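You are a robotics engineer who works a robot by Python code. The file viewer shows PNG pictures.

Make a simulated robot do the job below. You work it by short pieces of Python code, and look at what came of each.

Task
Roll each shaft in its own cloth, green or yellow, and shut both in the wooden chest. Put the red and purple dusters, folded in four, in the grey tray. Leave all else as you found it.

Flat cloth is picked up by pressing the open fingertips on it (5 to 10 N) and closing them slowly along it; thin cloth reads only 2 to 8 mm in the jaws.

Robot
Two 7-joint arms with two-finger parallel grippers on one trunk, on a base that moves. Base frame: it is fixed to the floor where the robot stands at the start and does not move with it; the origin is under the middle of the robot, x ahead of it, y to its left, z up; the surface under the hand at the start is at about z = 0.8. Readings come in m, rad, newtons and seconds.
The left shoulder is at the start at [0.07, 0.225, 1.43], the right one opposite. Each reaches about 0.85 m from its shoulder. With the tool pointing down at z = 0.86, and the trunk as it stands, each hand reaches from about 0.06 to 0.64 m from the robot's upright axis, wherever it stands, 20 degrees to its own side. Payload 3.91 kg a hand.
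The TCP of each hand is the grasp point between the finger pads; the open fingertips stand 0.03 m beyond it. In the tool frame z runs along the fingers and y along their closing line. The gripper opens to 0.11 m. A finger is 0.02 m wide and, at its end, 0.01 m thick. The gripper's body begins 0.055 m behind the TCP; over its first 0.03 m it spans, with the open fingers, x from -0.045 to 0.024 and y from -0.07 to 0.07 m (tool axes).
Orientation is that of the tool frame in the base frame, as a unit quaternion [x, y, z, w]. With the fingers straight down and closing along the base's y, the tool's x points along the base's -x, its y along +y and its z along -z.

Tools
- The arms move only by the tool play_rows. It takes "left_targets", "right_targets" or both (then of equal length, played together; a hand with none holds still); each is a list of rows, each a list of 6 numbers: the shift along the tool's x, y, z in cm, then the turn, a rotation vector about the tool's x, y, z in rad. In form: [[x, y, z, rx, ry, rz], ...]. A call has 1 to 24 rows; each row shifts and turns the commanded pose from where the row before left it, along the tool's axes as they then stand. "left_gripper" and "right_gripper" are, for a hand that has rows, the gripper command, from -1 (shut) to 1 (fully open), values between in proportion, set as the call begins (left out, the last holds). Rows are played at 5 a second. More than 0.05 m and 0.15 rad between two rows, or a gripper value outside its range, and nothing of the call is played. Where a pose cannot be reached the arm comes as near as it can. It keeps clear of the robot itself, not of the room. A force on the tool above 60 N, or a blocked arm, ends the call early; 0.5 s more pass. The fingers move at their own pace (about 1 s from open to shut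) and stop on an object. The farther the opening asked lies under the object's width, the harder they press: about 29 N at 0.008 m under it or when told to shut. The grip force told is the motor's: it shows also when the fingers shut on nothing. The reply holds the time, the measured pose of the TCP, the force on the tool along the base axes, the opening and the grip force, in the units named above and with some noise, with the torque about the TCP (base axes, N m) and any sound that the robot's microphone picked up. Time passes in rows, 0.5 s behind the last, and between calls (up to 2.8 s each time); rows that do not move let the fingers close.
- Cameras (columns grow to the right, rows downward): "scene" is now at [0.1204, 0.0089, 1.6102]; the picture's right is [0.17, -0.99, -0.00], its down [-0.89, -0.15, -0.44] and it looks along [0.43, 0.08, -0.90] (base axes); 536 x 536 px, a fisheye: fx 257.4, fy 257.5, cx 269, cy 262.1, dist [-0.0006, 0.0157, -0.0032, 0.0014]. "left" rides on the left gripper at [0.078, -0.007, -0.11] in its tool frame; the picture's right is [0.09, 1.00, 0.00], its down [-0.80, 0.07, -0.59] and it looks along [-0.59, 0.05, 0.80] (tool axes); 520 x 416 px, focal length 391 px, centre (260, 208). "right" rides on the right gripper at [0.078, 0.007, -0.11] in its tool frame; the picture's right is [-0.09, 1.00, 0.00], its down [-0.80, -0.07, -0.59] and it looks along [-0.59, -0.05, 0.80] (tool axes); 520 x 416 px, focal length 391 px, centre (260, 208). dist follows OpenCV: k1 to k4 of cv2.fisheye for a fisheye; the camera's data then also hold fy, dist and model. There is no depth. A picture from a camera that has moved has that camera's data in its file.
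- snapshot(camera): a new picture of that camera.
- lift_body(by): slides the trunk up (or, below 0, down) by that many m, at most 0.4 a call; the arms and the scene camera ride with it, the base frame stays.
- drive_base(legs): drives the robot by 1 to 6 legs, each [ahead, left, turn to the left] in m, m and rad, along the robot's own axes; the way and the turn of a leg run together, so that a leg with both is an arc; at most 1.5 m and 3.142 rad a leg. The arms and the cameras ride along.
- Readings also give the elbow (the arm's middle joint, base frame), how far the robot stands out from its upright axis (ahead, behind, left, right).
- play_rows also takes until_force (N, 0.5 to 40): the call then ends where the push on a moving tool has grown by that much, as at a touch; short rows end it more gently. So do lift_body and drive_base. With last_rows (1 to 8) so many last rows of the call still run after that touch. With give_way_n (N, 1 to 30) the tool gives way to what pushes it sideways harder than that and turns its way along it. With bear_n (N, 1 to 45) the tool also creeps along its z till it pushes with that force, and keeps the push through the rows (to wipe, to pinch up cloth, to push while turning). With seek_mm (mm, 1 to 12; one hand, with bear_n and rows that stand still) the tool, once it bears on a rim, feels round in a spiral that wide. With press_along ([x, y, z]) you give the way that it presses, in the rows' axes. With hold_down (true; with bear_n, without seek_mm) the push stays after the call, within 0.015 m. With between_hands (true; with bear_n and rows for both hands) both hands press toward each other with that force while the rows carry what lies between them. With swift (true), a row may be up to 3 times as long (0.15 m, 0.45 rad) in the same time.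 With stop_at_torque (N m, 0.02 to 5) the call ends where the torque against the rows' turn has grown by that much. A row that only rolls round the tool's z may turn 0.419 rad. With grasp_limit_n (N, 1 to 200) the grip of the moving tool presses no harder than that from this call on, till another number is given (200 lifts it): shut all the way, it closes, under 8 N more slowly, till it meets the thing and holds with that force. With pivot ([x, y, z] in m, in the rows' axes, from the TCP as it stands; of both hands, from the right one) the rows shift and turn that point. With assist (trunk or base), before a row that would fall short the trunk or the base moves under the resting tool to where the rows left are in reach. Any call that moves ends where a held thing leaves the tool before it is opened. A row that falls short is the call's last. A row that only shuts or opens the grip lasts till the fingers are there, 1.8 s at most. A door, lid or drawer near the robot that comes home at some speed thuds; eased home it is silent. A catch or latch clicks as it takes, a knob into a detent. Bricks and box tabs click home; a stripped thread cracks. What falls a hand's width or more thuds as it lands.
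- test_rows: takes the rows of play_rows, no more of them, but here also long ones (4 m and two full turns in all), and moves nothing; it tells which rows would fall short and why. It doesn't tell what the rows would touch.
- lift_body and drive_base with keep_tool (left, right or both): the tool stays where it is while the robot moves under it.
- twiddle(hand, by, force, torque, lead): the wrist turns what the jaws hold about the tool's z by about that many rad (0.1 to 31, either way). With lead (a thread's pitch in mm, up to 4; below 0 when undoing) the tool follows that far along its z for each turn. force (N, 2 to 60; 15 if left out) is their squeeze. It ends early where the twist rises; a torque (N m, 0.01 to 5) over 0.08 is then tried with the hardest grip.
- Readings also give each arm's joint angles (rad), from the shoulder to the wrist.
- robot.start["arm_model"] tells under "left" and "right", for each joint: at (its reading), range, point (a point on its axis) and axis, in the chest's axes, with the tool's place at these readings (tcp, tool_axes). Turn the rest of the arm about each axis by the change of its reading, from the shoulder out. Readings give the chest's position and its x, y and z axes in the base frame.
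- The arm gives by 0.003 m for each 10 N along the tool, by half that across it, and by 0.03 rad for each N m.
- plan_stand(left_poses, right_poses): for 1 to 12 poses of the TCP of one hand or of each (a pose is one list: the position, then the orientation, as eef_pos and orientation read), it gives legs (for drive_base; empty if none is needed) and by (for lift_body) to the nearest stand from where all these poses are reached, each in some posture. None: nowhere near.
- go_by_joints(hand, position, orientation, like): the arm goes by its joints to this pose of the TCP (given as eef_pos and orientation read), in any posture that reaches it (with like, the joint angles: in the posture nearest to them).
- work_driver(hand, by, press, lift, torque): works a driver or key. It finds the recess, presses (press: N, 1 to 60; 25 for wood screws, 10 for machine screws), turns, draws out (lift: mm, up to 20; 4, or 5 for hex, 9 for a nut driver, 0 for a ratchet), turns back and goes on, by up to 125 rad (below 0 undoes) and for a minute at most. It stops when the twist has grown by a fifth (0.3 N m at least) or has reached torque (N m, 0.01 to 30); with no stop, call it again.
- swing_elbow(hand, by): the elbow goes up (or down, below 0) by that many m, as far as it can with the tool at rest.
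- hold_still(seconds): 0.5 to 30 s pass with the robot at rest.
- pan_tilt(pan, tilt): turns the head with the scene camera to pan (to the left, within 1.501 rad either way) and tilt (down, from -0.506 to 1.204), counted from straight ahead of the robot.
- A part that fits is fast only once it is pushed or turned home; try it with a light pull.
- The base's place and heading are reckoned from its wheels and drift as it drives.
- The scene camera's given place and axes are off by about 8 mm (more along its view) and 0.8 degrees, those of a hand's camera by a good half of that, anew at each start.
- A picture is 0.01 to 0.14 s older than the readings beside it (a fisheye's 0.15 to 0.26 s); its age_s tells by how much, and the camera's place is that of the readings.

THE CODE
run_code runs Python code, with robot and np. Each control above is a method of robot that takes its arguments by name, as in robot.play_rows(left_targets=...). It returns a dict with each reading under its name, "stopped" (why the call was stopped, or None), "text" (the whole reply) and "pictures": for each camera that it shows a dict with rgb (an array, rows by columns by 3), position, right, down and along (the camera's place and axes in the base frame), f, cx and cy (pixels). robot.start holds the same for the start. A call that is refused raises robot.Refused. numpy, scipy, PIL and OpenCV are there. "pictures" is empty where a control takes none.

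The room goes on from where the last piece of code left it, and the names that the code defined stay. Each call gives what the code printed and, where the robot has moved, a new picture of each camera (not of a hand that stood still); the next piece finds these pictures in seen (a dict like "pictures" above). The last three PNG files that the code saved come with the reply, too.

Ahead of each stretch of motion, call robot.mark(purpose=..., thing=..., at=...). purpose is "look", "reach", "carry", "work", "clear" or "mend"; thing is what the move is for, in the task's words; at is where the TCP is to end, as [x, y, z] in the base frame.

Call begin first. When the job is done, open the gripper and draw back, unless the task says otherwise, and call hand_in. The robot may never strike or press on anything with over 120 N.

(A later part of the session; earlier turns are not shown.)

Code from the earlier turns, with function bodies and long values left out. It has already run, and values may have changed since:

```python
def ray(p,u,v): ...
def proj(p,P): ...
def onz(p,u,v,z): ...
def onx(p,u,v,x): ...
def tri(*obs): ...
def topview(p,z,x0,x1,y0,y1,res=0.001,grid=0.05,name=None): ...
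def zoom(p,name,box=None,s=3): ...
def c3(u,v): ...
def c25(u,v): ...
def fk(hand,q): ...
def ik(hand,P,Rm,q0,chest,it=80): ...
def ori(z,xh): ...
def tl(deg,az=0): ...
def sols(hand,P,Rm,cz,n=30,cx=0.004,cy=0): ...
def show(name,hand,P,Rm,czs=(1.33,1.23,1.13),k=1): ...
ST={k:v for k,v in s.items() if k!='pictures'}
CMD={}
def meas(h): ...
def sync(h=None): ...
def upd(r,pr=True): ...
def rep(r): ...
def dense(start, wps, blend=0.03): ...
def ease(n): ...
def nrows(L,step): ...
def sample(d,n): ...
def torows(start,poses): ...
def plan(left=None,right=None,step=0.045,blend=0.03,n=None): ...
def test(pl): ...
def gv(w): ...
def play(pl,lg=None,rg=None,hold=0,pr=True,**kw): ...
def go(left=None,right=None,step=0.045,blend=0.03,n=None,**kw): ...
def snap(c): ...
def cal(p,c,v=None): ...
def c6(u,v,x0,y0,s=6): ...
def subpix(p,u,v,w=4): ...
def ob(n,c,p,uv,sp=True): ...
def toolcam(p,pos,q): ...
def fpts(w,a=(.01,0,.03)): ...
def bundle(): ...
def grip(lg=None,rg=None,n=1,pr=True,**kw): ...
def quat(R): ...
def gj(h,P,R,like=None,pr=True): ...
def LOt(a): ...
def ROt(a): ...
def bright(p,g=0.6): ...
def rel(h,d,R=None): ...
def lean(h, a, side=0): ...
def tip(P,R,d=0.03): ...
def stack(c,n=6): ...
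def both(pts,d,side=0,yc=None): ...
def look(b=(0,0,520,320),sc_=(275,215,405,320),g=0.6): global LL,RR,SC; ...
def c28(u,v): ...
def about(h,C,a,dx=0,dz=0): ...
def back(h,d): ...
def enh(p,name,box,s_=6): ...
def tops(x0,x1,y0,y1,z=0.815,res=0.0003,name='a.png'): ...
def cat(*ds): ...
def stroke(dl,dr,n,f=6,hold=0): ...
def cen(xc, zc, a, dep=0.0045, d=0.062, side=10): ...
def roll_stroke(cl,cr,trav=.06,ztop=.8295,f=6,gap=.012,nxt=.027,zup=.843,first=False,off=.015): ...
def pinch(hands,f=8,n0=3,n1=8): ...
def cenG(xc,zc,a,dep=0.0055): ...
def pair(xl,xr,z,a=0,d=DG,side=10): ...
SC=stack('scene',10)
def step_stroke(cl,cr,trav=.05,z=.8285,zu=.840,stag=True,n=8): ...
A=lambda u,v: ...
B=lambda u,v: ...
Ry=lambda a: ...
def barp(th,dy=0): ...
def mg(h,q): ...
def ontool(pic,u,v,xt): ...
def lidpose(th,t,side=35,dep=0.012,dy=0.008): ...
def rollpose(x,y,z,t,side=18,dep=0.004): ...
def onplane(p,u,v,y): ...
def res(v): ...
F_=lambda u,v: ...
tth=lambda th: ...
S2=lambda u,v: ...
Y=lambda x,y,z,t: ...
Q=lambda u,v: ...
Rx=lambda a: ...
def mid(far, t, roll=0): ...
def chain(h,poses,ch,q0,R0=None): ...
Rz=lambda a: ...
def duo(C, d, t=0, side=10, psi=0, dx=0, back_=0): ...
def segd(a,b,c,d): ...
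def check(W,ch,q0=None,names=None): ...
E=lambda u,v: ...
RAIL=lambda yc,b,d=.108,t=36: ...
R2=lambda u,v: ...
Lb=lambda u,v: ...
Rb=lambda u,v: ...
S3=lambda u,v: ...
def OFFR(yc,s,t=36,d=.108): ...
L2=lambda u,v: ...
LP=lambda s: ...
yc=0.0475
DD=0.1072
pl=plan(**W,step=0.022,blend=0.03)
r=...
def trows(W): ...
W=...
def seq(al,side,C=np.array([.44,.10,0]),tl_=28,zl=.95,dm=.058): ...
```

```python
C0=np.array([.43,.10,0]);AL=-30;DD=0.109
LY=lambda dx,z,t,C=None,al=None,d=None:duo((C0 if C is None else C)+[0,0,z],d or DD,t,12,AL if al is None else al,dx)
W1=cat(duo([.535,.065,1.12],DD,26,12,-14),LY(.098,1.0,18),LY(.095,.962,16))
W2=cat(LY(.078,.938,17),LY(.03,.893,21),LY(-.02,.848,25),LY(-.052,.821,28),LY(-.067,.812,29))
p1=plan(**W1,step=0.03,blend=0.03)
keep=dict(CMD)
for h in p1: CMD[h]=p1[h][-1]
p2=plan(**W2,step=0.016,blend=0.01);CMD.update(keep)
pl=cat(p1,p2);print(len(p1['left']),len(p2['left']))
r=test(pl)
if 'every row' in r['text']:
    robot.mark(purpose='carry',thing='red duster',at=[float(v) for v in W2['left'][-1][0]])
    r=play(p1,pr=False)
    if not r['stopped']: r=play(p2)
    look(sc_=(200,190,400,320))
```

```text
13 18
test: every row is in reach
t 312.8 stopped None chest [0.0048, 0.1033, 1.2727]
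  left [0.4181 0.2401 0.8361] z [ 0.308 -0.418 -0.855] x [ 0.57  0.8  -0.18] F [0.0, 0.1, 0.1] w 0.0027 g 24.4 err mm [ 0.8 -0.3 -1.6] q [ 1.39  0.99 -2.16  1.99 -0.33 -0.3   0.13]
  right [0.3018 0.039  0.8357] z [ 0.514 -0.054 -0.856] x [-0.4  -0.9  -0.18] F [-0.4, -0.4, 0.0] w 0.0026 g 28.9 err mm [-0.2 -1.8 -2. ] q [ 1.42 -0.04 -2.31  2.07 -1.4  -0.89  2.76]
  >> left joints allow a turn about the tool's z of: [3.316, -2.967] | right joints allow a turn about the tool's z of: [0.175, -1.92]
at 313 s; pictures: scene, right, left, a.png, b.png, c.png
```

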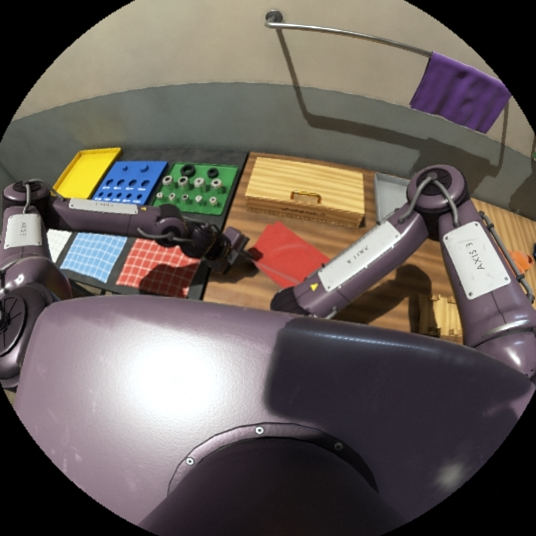

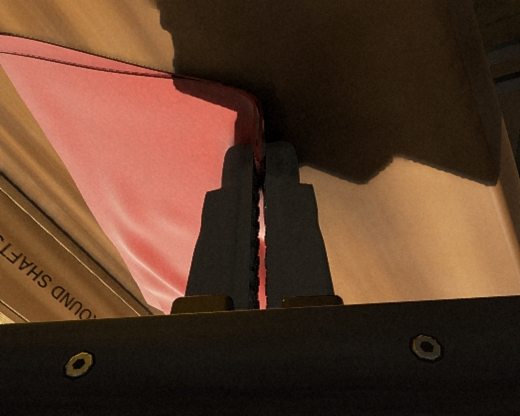

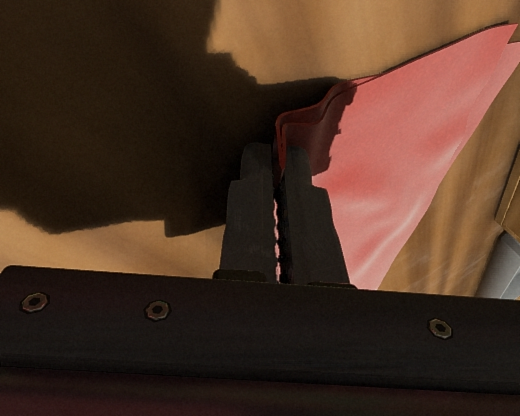

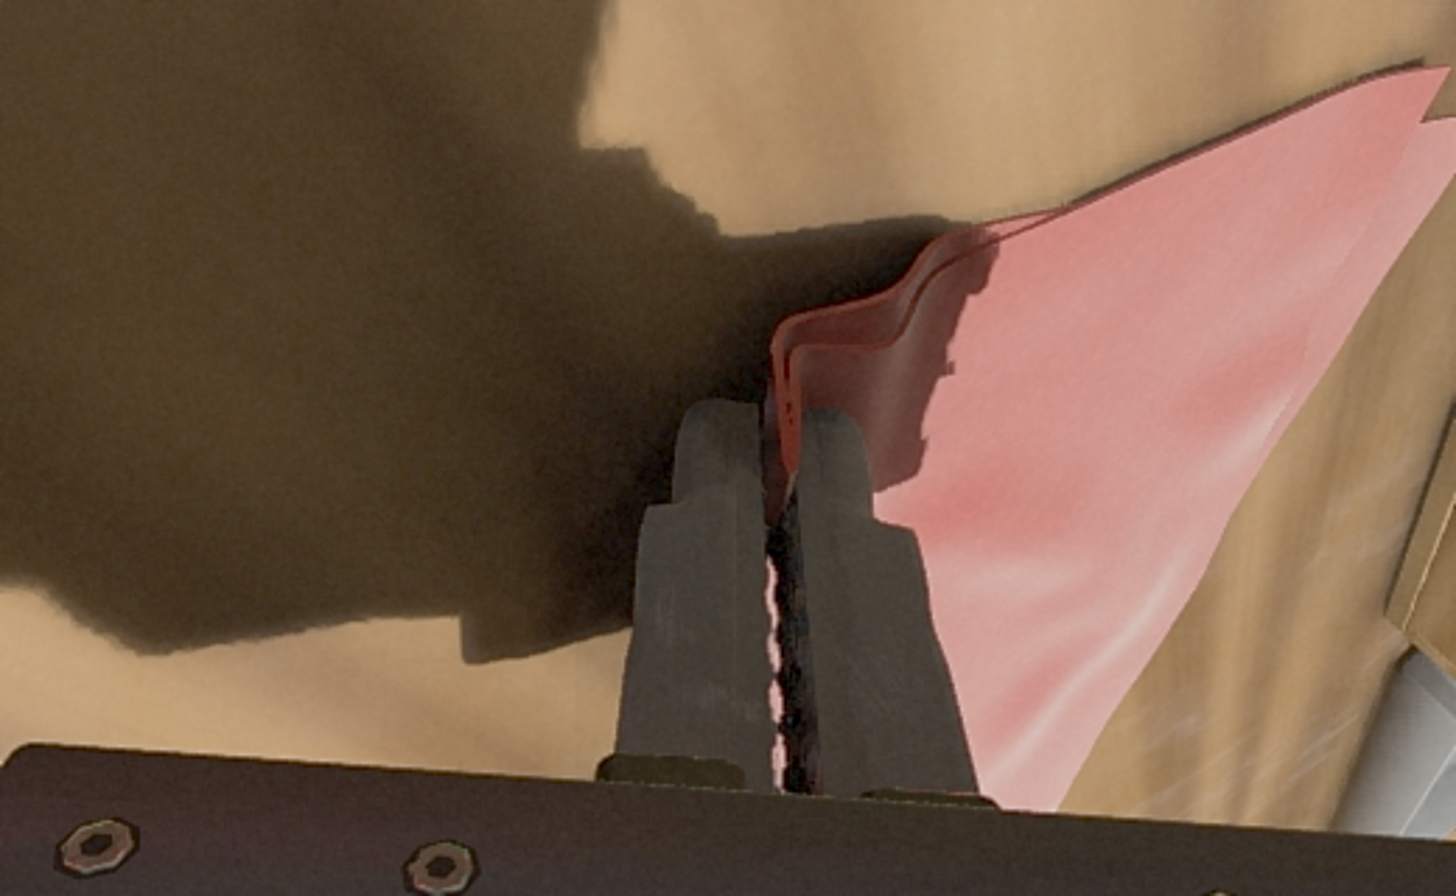

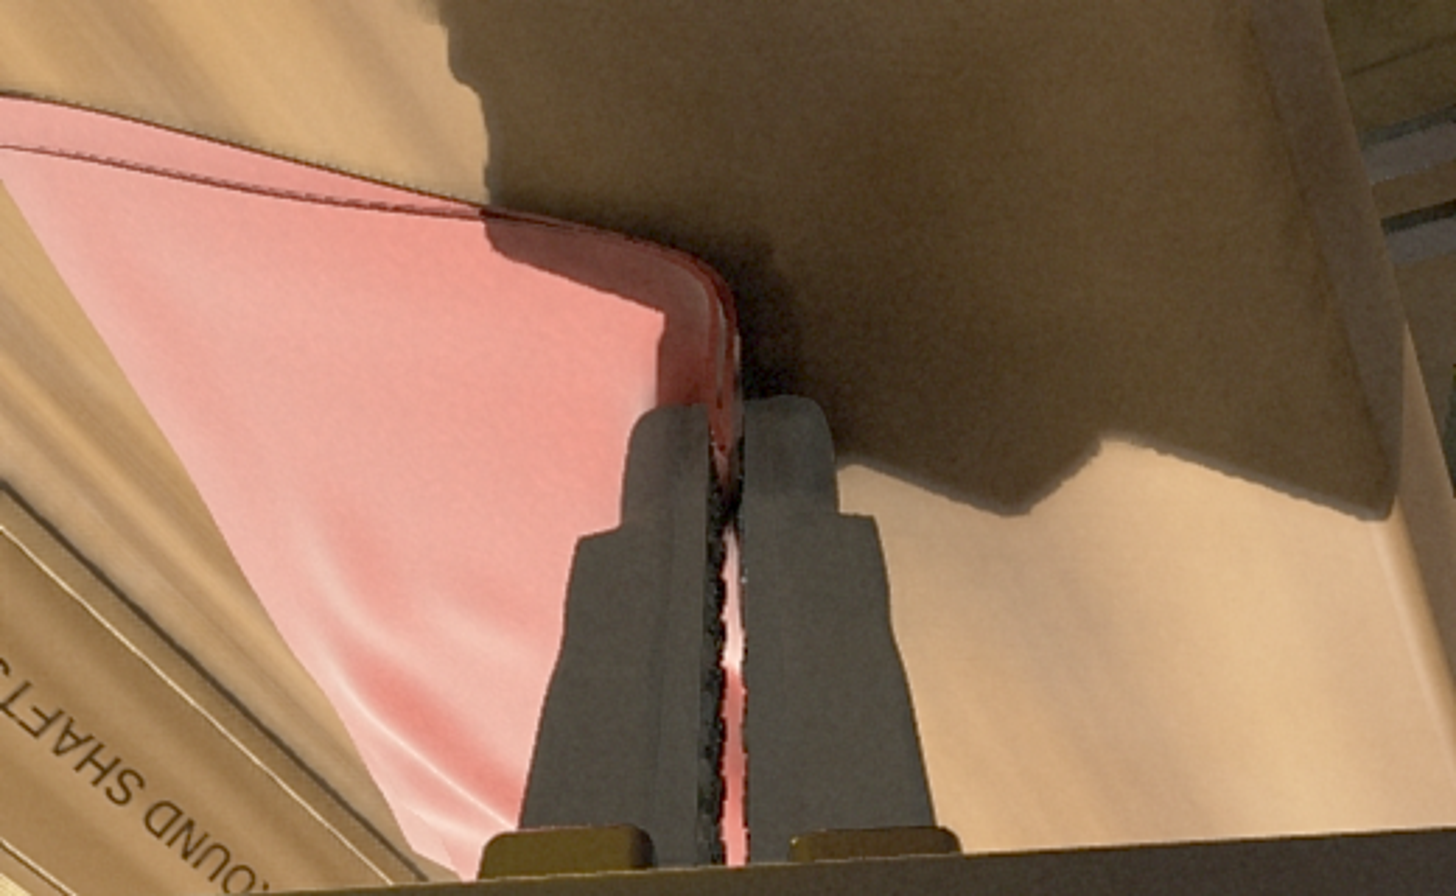

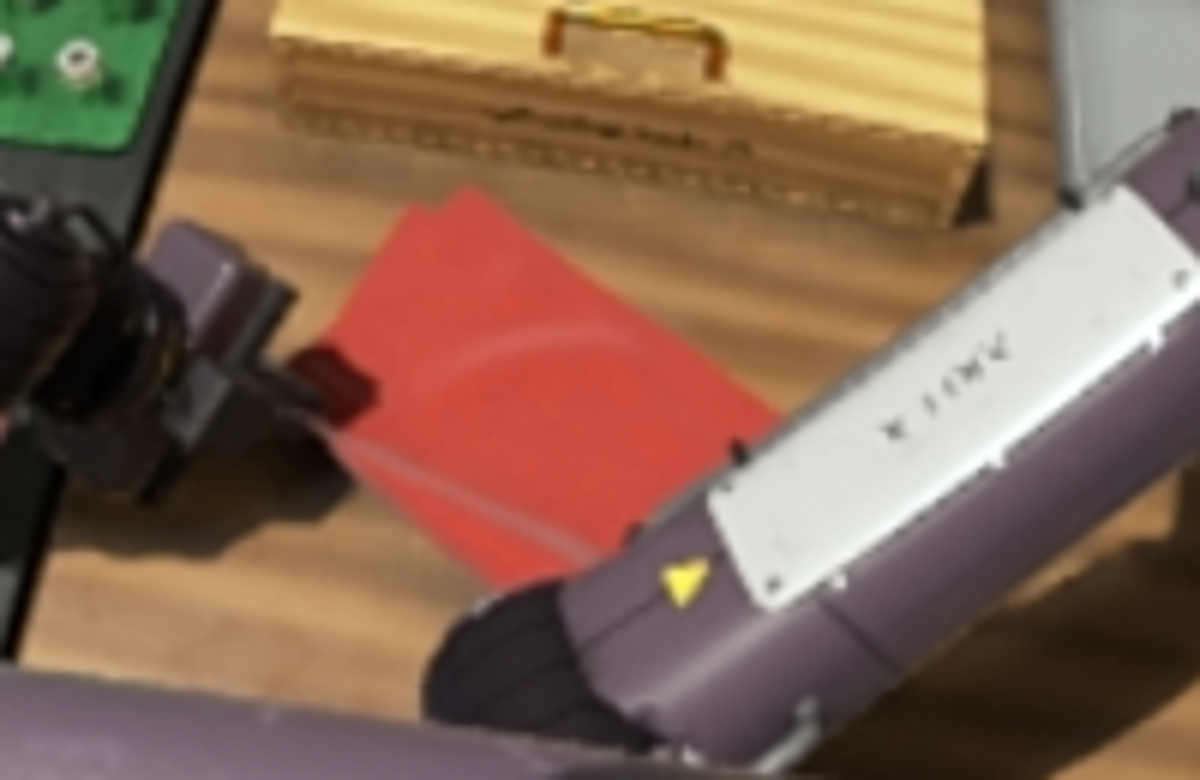

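```python
robot.mark(purpose='clear',thing='red duster',at=[float(v) for v in duo(C0+[0,0,.92],.12,5,10,15)['left'][0][0]])
p1=cat(*[LY(-.067,.8125,29)]*2,LY(-.073,.817,29),LY(-.085,.832,28),LY(-.092,.852,24))
r=play(p1,lg=0.022,rg=0.022,pr=False)
W=cat(duo(C0+[0,0,.90],.118,12,11,-12,-.06),duo(C0+[0,0,.93],.125,0,10,15,-.01))
pl=plan(**W,step=0.035)
r=test(pl)
if 'every row' in r['text']:
    r=play(pl,lg=0.045,rg=0.045)
look(sc_=(200,190,400,320))
tops(0.26,0.60,-0.10,0.30,z=0.803,res=0.0005,name='b.png')
topview(SC,0.803,0.26,0.60,-0.10,0.30,res=0.0004,grid=0.02,name='a.png');
```

```text
test: every row is in reach
t 317.7 stopped None chest [0.0056, 0.1018, 1.2727]
  left [0.3873 0.2232 0.9378] z [ 0.103 -0.205 -0.973] x [-0.24  0.94 -0.22] F [0.0, -1.0, -3.4] w 0.0447 g 0.1 err mm [  0.7   0.  -21.7] q [ 1.61  0.86 -1.9   2.16 -1.07 -0.19  1.49]
  right [ 0.4559 -0.0309  0.9464] z [ 0.021  0.132 -0.991] x [ 0.27 -0.96 -0.12] F [-0.7, -0.1, -1.5] w 0.0445 g 0.1 err mm [  1.9  -2.5 -13.1] q [ 1.88  0.63 -2.19  1.89 -0.96  0.13  0.95]
  >> left joints allow a turn about the tool's z of: [4.712, -1.571] | right joints allow a turn about the tool's z of: [2.094, -4.014]
at 318 s; pictures: scene, right, left, c.png, b.png, a.png
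```

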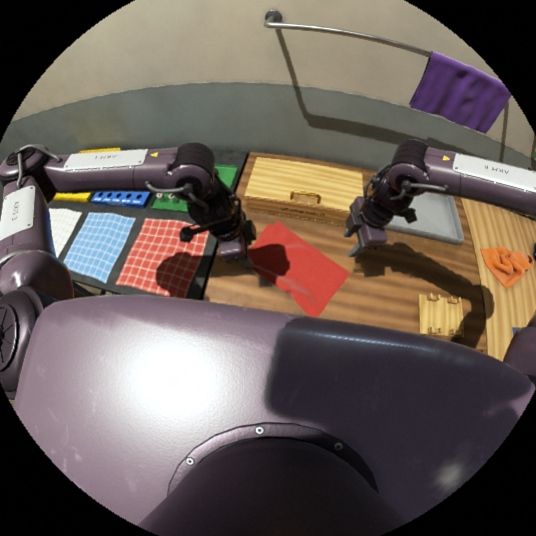

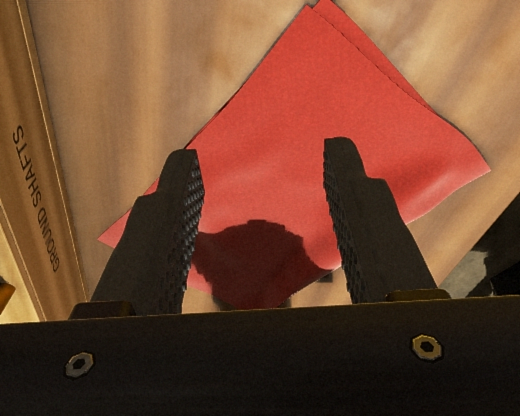

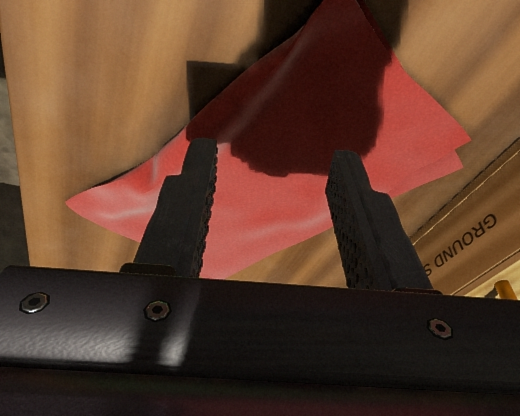

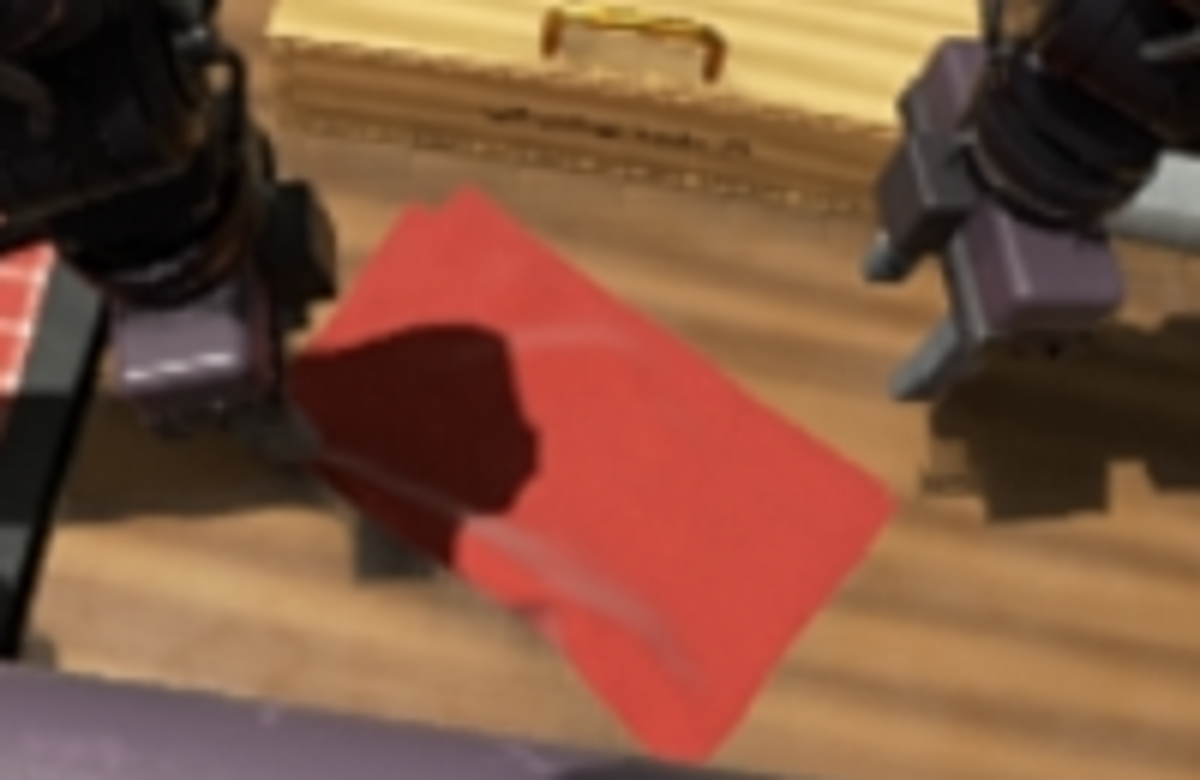

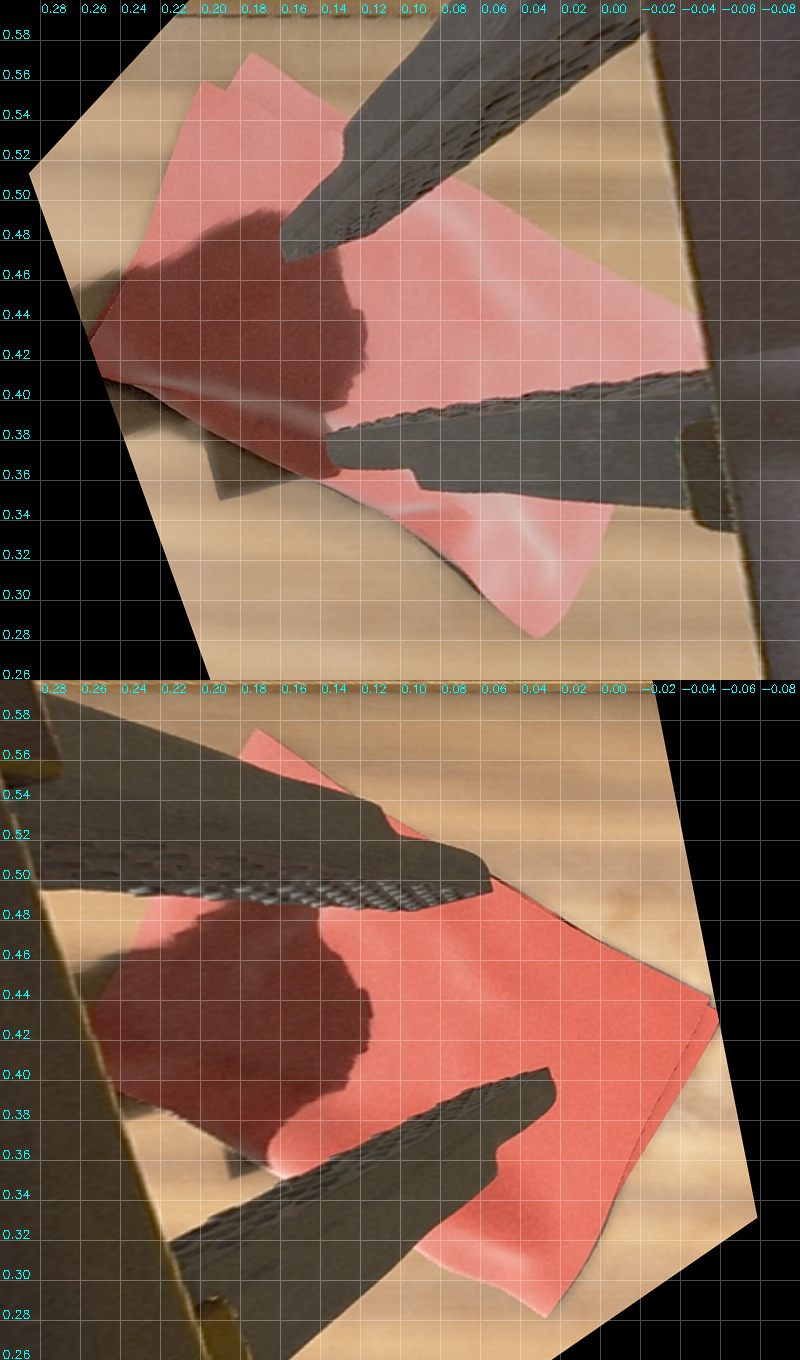

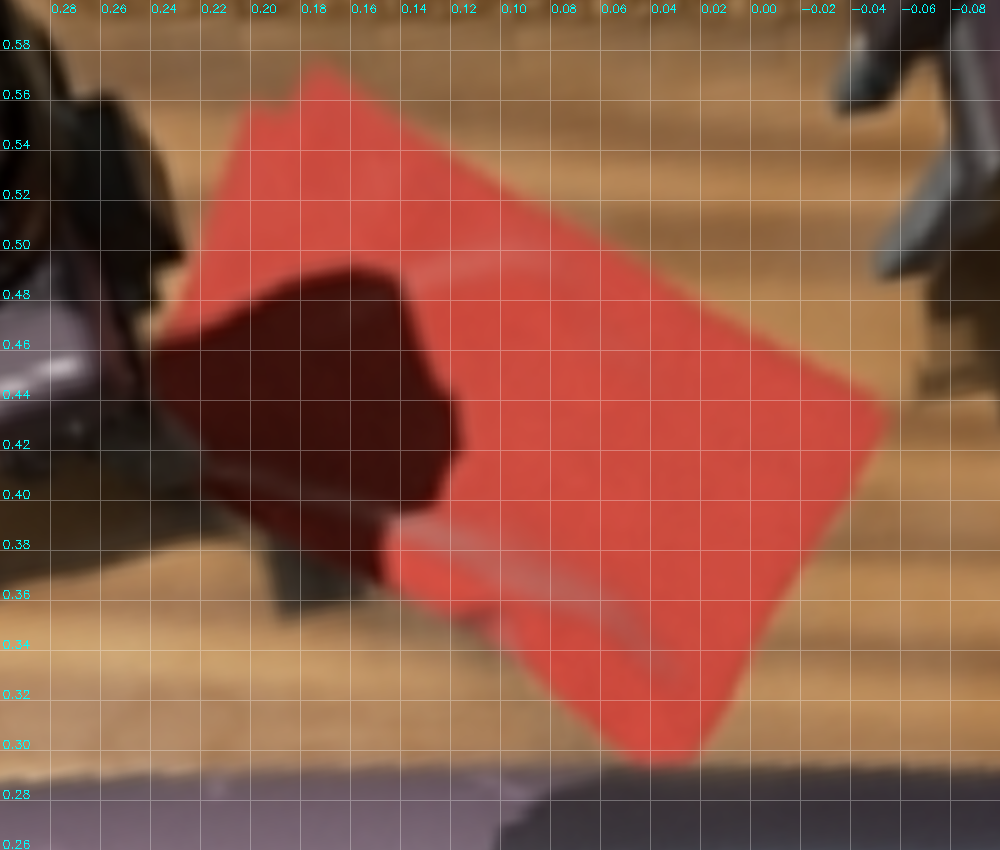

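```python
CM=np.array([.4285,.1006,0]);PS=64.3;DM=.0562
MP=lambda z,ps=None,t=0,side=4,C=None,d=None:duo((CM if C is None else np.array(C))+[0,0,z],d or DM,t,side,PS if ps is None else ps)
W=cat(MP(.895,42,side=7,d=.085),MP(.85),MP(.82))
pl=plan(**W,step=0.03,blend=0.02)
print(trows(cat(W,MP(.803),MP(.95),MP(.99,30,8,C=CM+[.03,0,0]),MP(1.0,0,20,C=CM+[.08,0,0]))))
robot.mark(purpose='reach',thing='red duster',at=[float(v) for v in MP(.803)['left'][0][0]])
r=play(pl,lg=0.04,rg=0.04)
look(sc_=None)
```

```text
every row is in reach
t 320.9 stopped None chest [0.0049, 0.1019, 1.2715]
  left [0.3829 0.1219 0.833 ] z [ 0.117 -0.061 -0.991] x [-0.89  0.43 -0.13] F [-1.8, 0.7, 4.9] w 0.0396 g 0.0 err mm [  6.9  -4.  -16.9] q [ 1.31  0.34 -1.88  1.78 -1.13 -0.43  2.5 ]
  right [0.4891 0.0686 0.8347] z [ 0.    -0.008 -1.   ] x [ 0.9  -0.43  0.  ] F [0.4, -0.3, 0.1] w 0.0396 g 0.1 err mm [  8.1  -6.7 -15.2] q [ 1.61  0.08 -2.25  1.36 -0.92  0.16  0.2 ]
  >> left joints allow a turn about the tool's z of: [2.967, -0.698] | right joints allow a turn about the tool's z of: [3.142, -3.316]
at 321 s; pictures: scene, right, left, a.png, b.png
```

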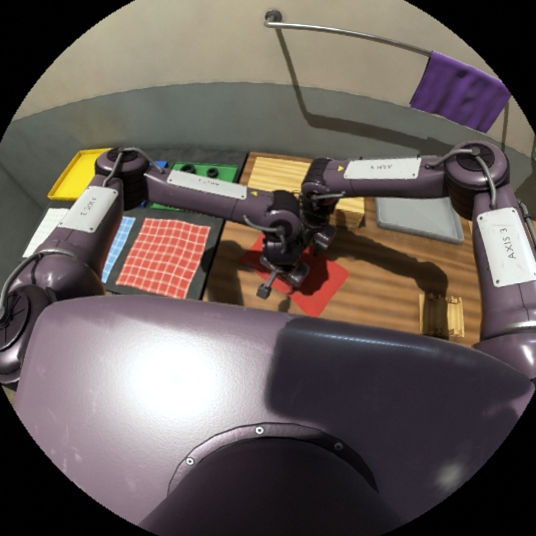

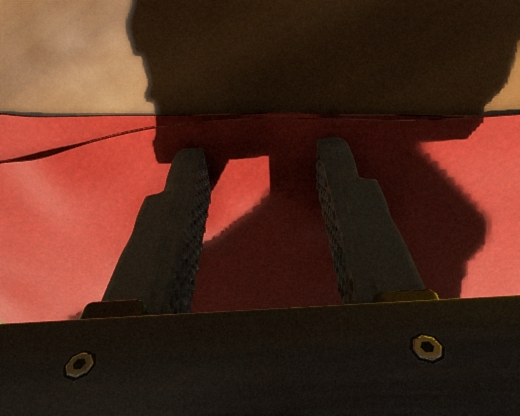

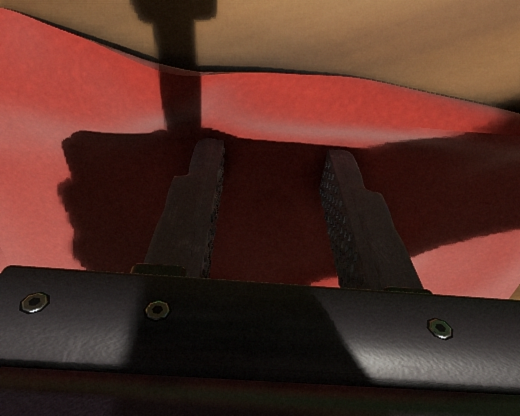

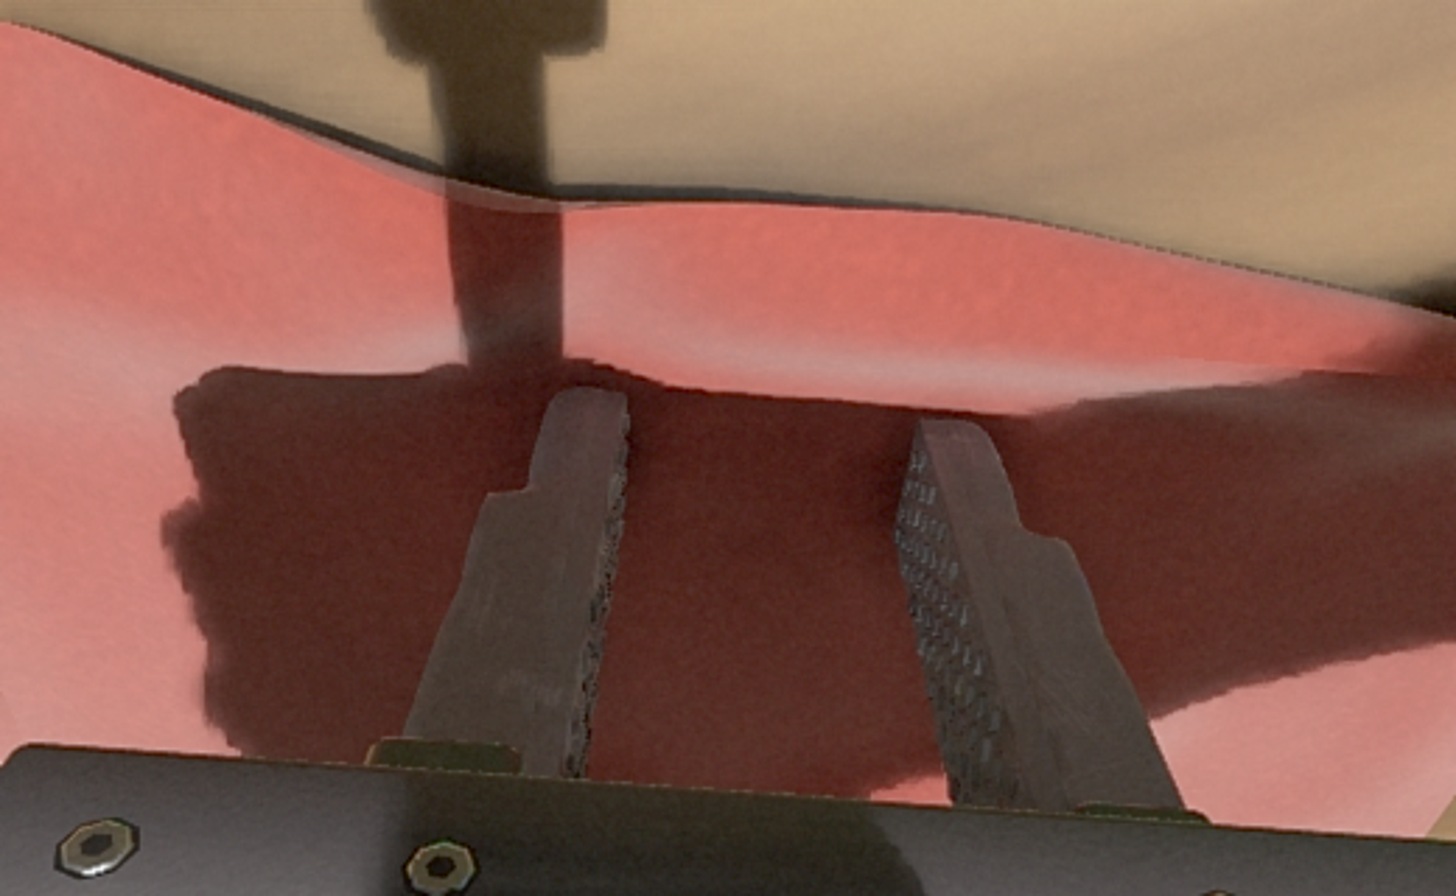

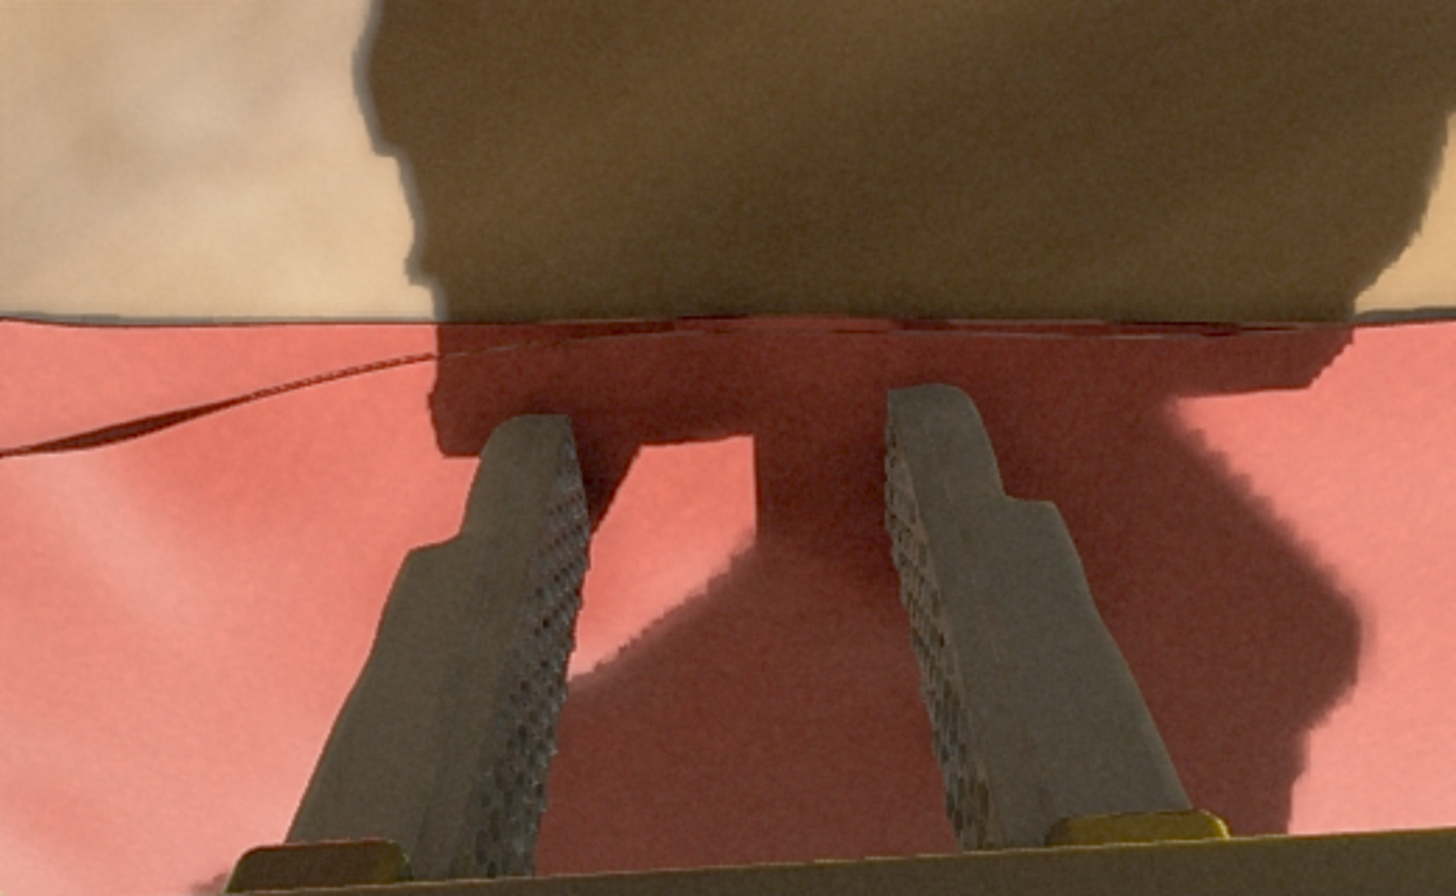

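```python
sync()
robot.mark(purpose='work',thing='red duster',at=[float(v) for v in CMD['left'][0]])
r=pinch(['left','right'])
look(sc_=(200,190,400,320))
```

```text
t 324.9 stopped None chest [0.0042, 0.1023, 1.2714]
  left [0.3843 0.1222 0.833 ] z [ 0.123 -0.063 -0.99 ] x [-0.89  0.43 -0.14] F [0.9, 1.6, 7.1] w 0.0021 g 28.7 err mm [1.5 0.4 0.1] q [ 1.31  0.35 -1.88  1.77 -1.13 -0.43  2.5 ]
  right [0.4899 0.0687 0.8327] z [ 0.005 -0.007 -1.   ] x [ 0.9  -0.43  0.01] F [-3.1, 0.5, 7.8] w 0.0024 g 29.4 err mm [0.6 0.2 0. ] q [ 1.6   0.08 -2.25  1.35 -0.92  0.16  0.19]
  >> left joints allow a turn about the tool's z of: [2.967, -0.698] | right joints allow a turn about the tool's z of: [3.142, -3.316]
at 325 s; pictures: scene, right, left, a.png, b.png, c.png
```

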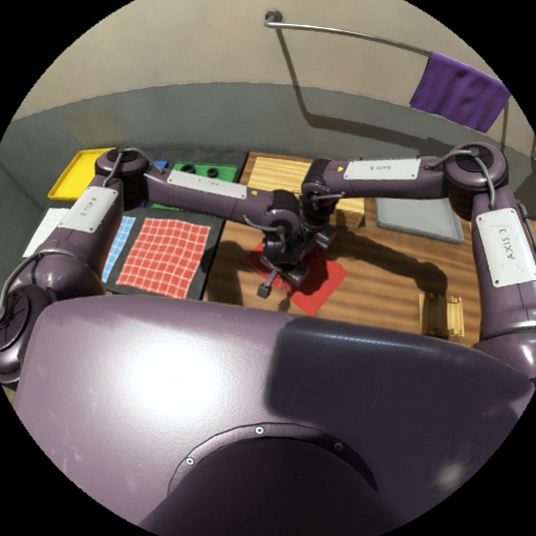

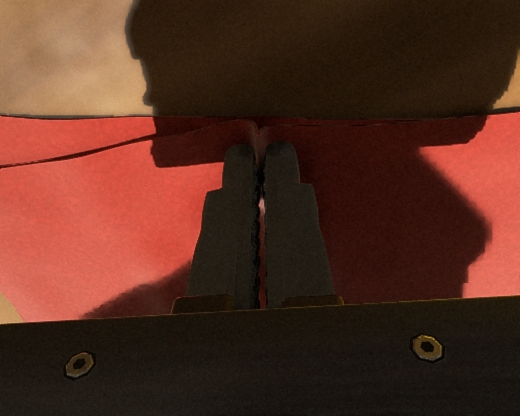

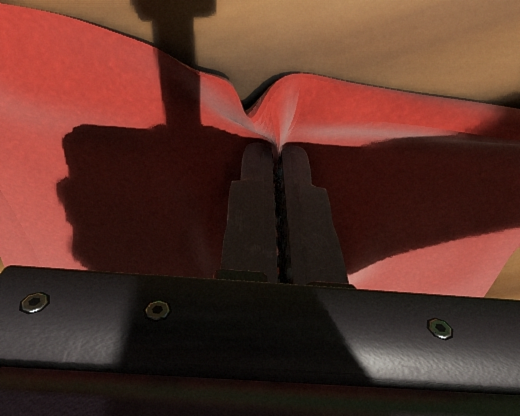

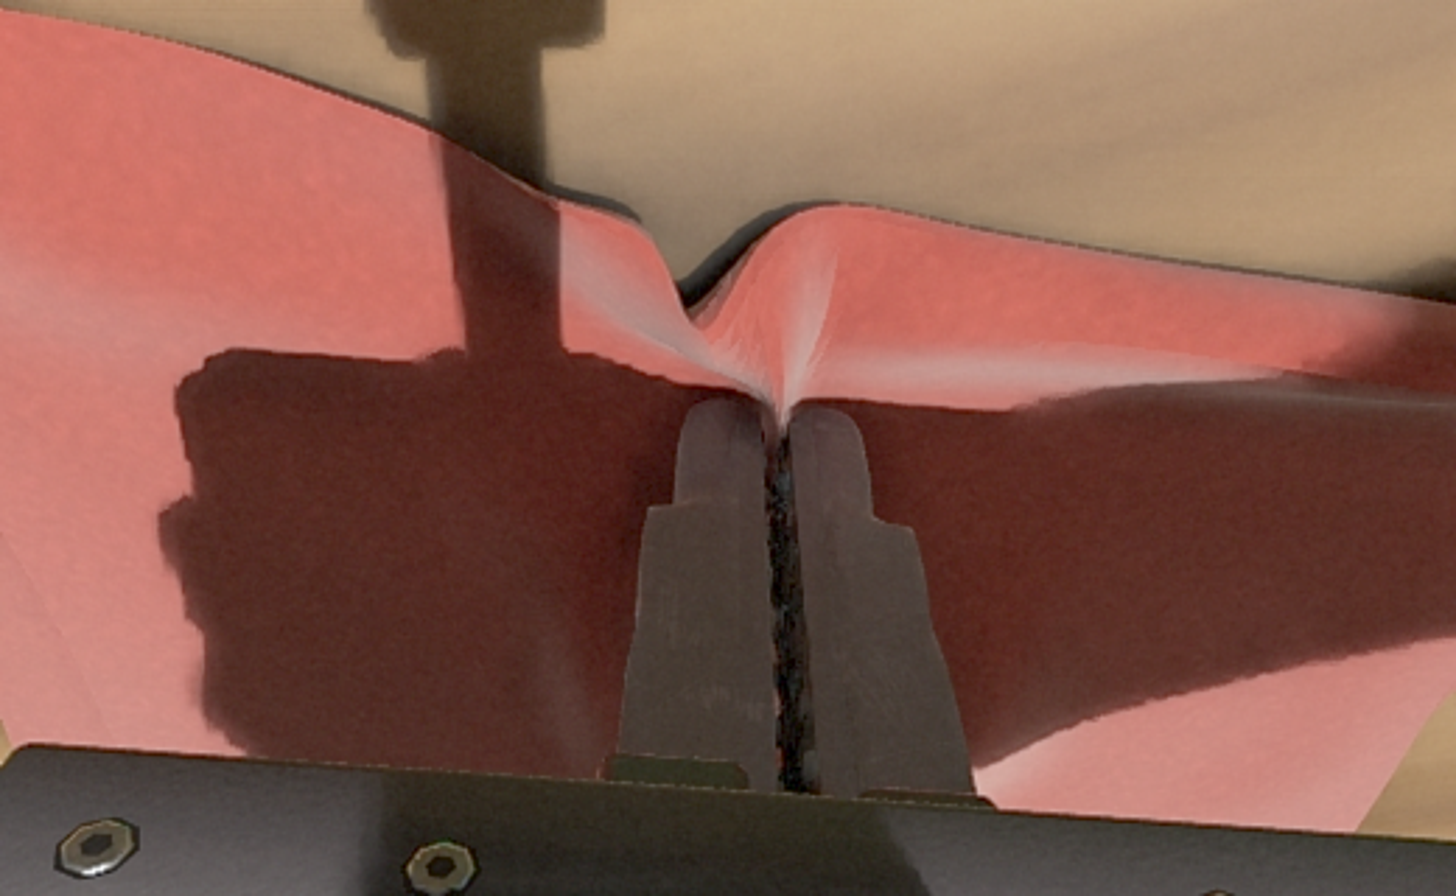

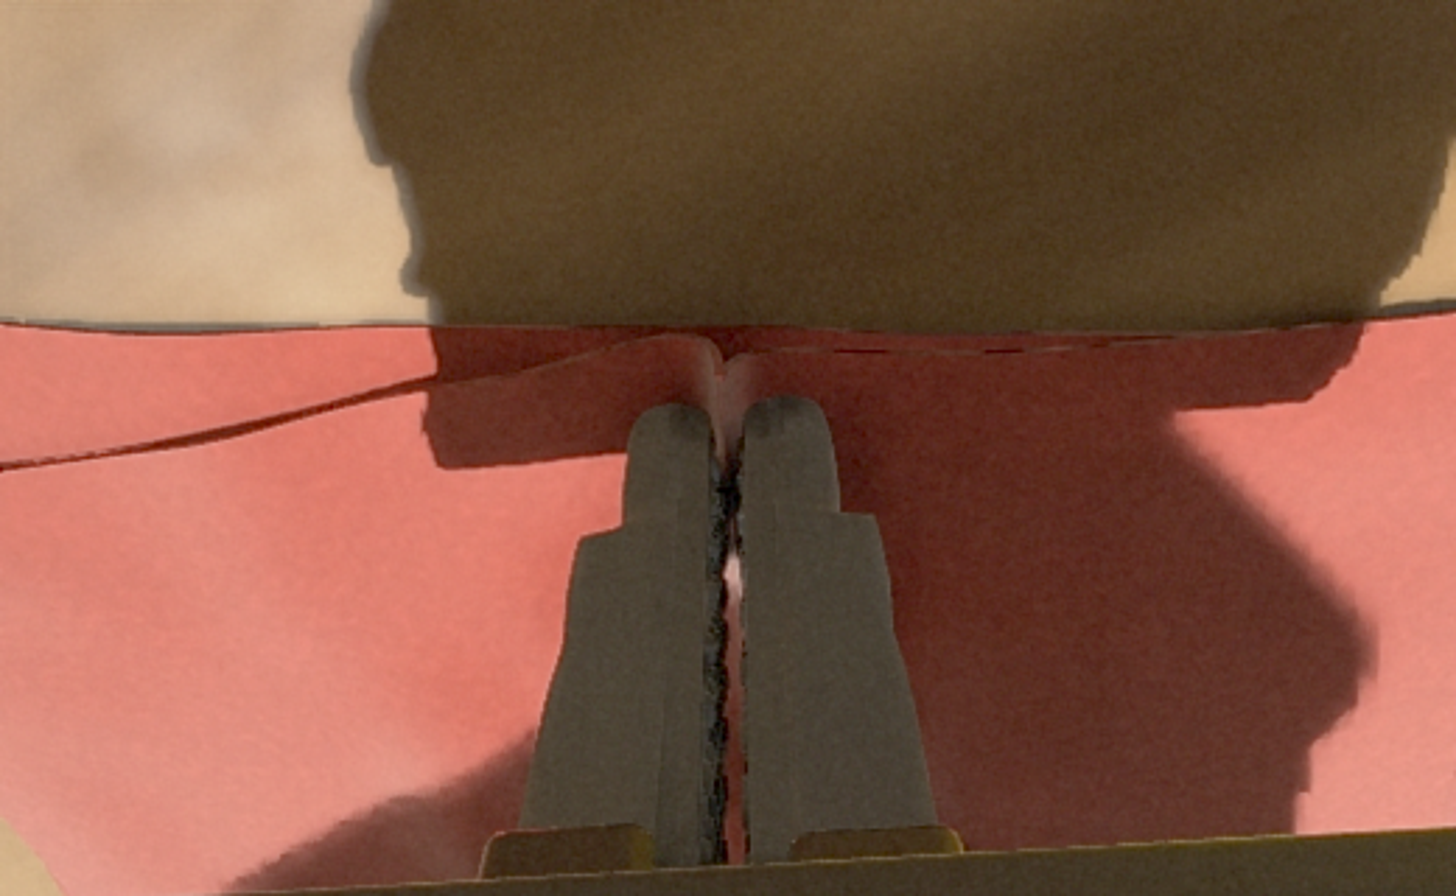

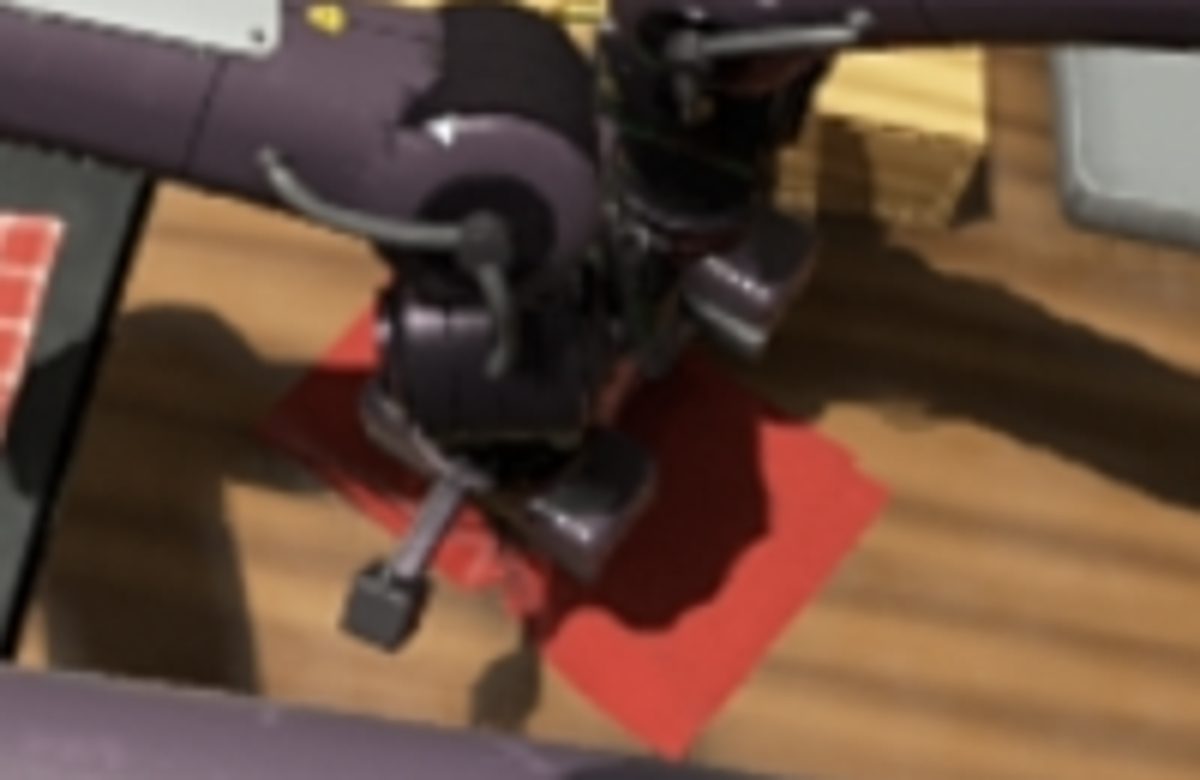

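```python
eu=np.array([.497,.868,0]);ev=np.array([.868,-.497,0]);O=np.array([.347,.1415,0])
def guard(tol=0.005):
    for h in('left','right'):
        p,R=meas(h);e=np.linalg.norm(p-CMD[h][0])
        if e>tol: print('  !! off by',round(e*1000,1),'mm',h,'- synced;',ST['text'][-300:]);sync(h)
sync()
sh=dict(left=-.004*eu-.007*ev,right=-.013*eu-.008*ev)
robot.mark(purpose='mend',thing='red duster',at=[float(v) for v in CMD['left'][0]+sh['left']])
pl={h:[(CMD[h][0]+sh[h]*f+[0,0,z],Rz(-4.5*f)@CMD[h][1]) for f,z in((0,.004),(.3,.005),(.65,.005),(1,.005),(1,.002),(1,.0005))] for h in sh}
r=play(pl);guard()
look(sc_=(200,190,400,320))
```

```text
t 326.4 stopped None chest [0.0044, 0.102, 1.2717]
  left [0.3757 0.1219 0.833 ] z [ 0.117 -0.073 -0.99 ] x [-0.86  0.5  -0.14] F [2.2, 1.2, 8.3] w 0.0021 g 28.9 err mm [-0.5 -0.3 -0.5] q [ 1.31  0.35 -1.89  1.8  -1.12 -0.43  2.44]
  right [0.4761 0.0612 0.8327] z [ 0.005 -0.005 -1.   ] x [ 0.86 -0.5   0.01] F [-0.5, -1.2, 5.4] w 0.0024 g 29.0 err mm [-0.4 -0.2 -0.5] q [ 1.6   0.13 -2.23  1.43 -0.93  0.1   0.28]
  >> left joints allow a turn about the tool's z of: [2.967, -0.698] | right joints allow a turn about the tool's z of: [3.142, -3.491]
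at 326 s; pictures: scene, right, left, a.png, b.png, c.png
```

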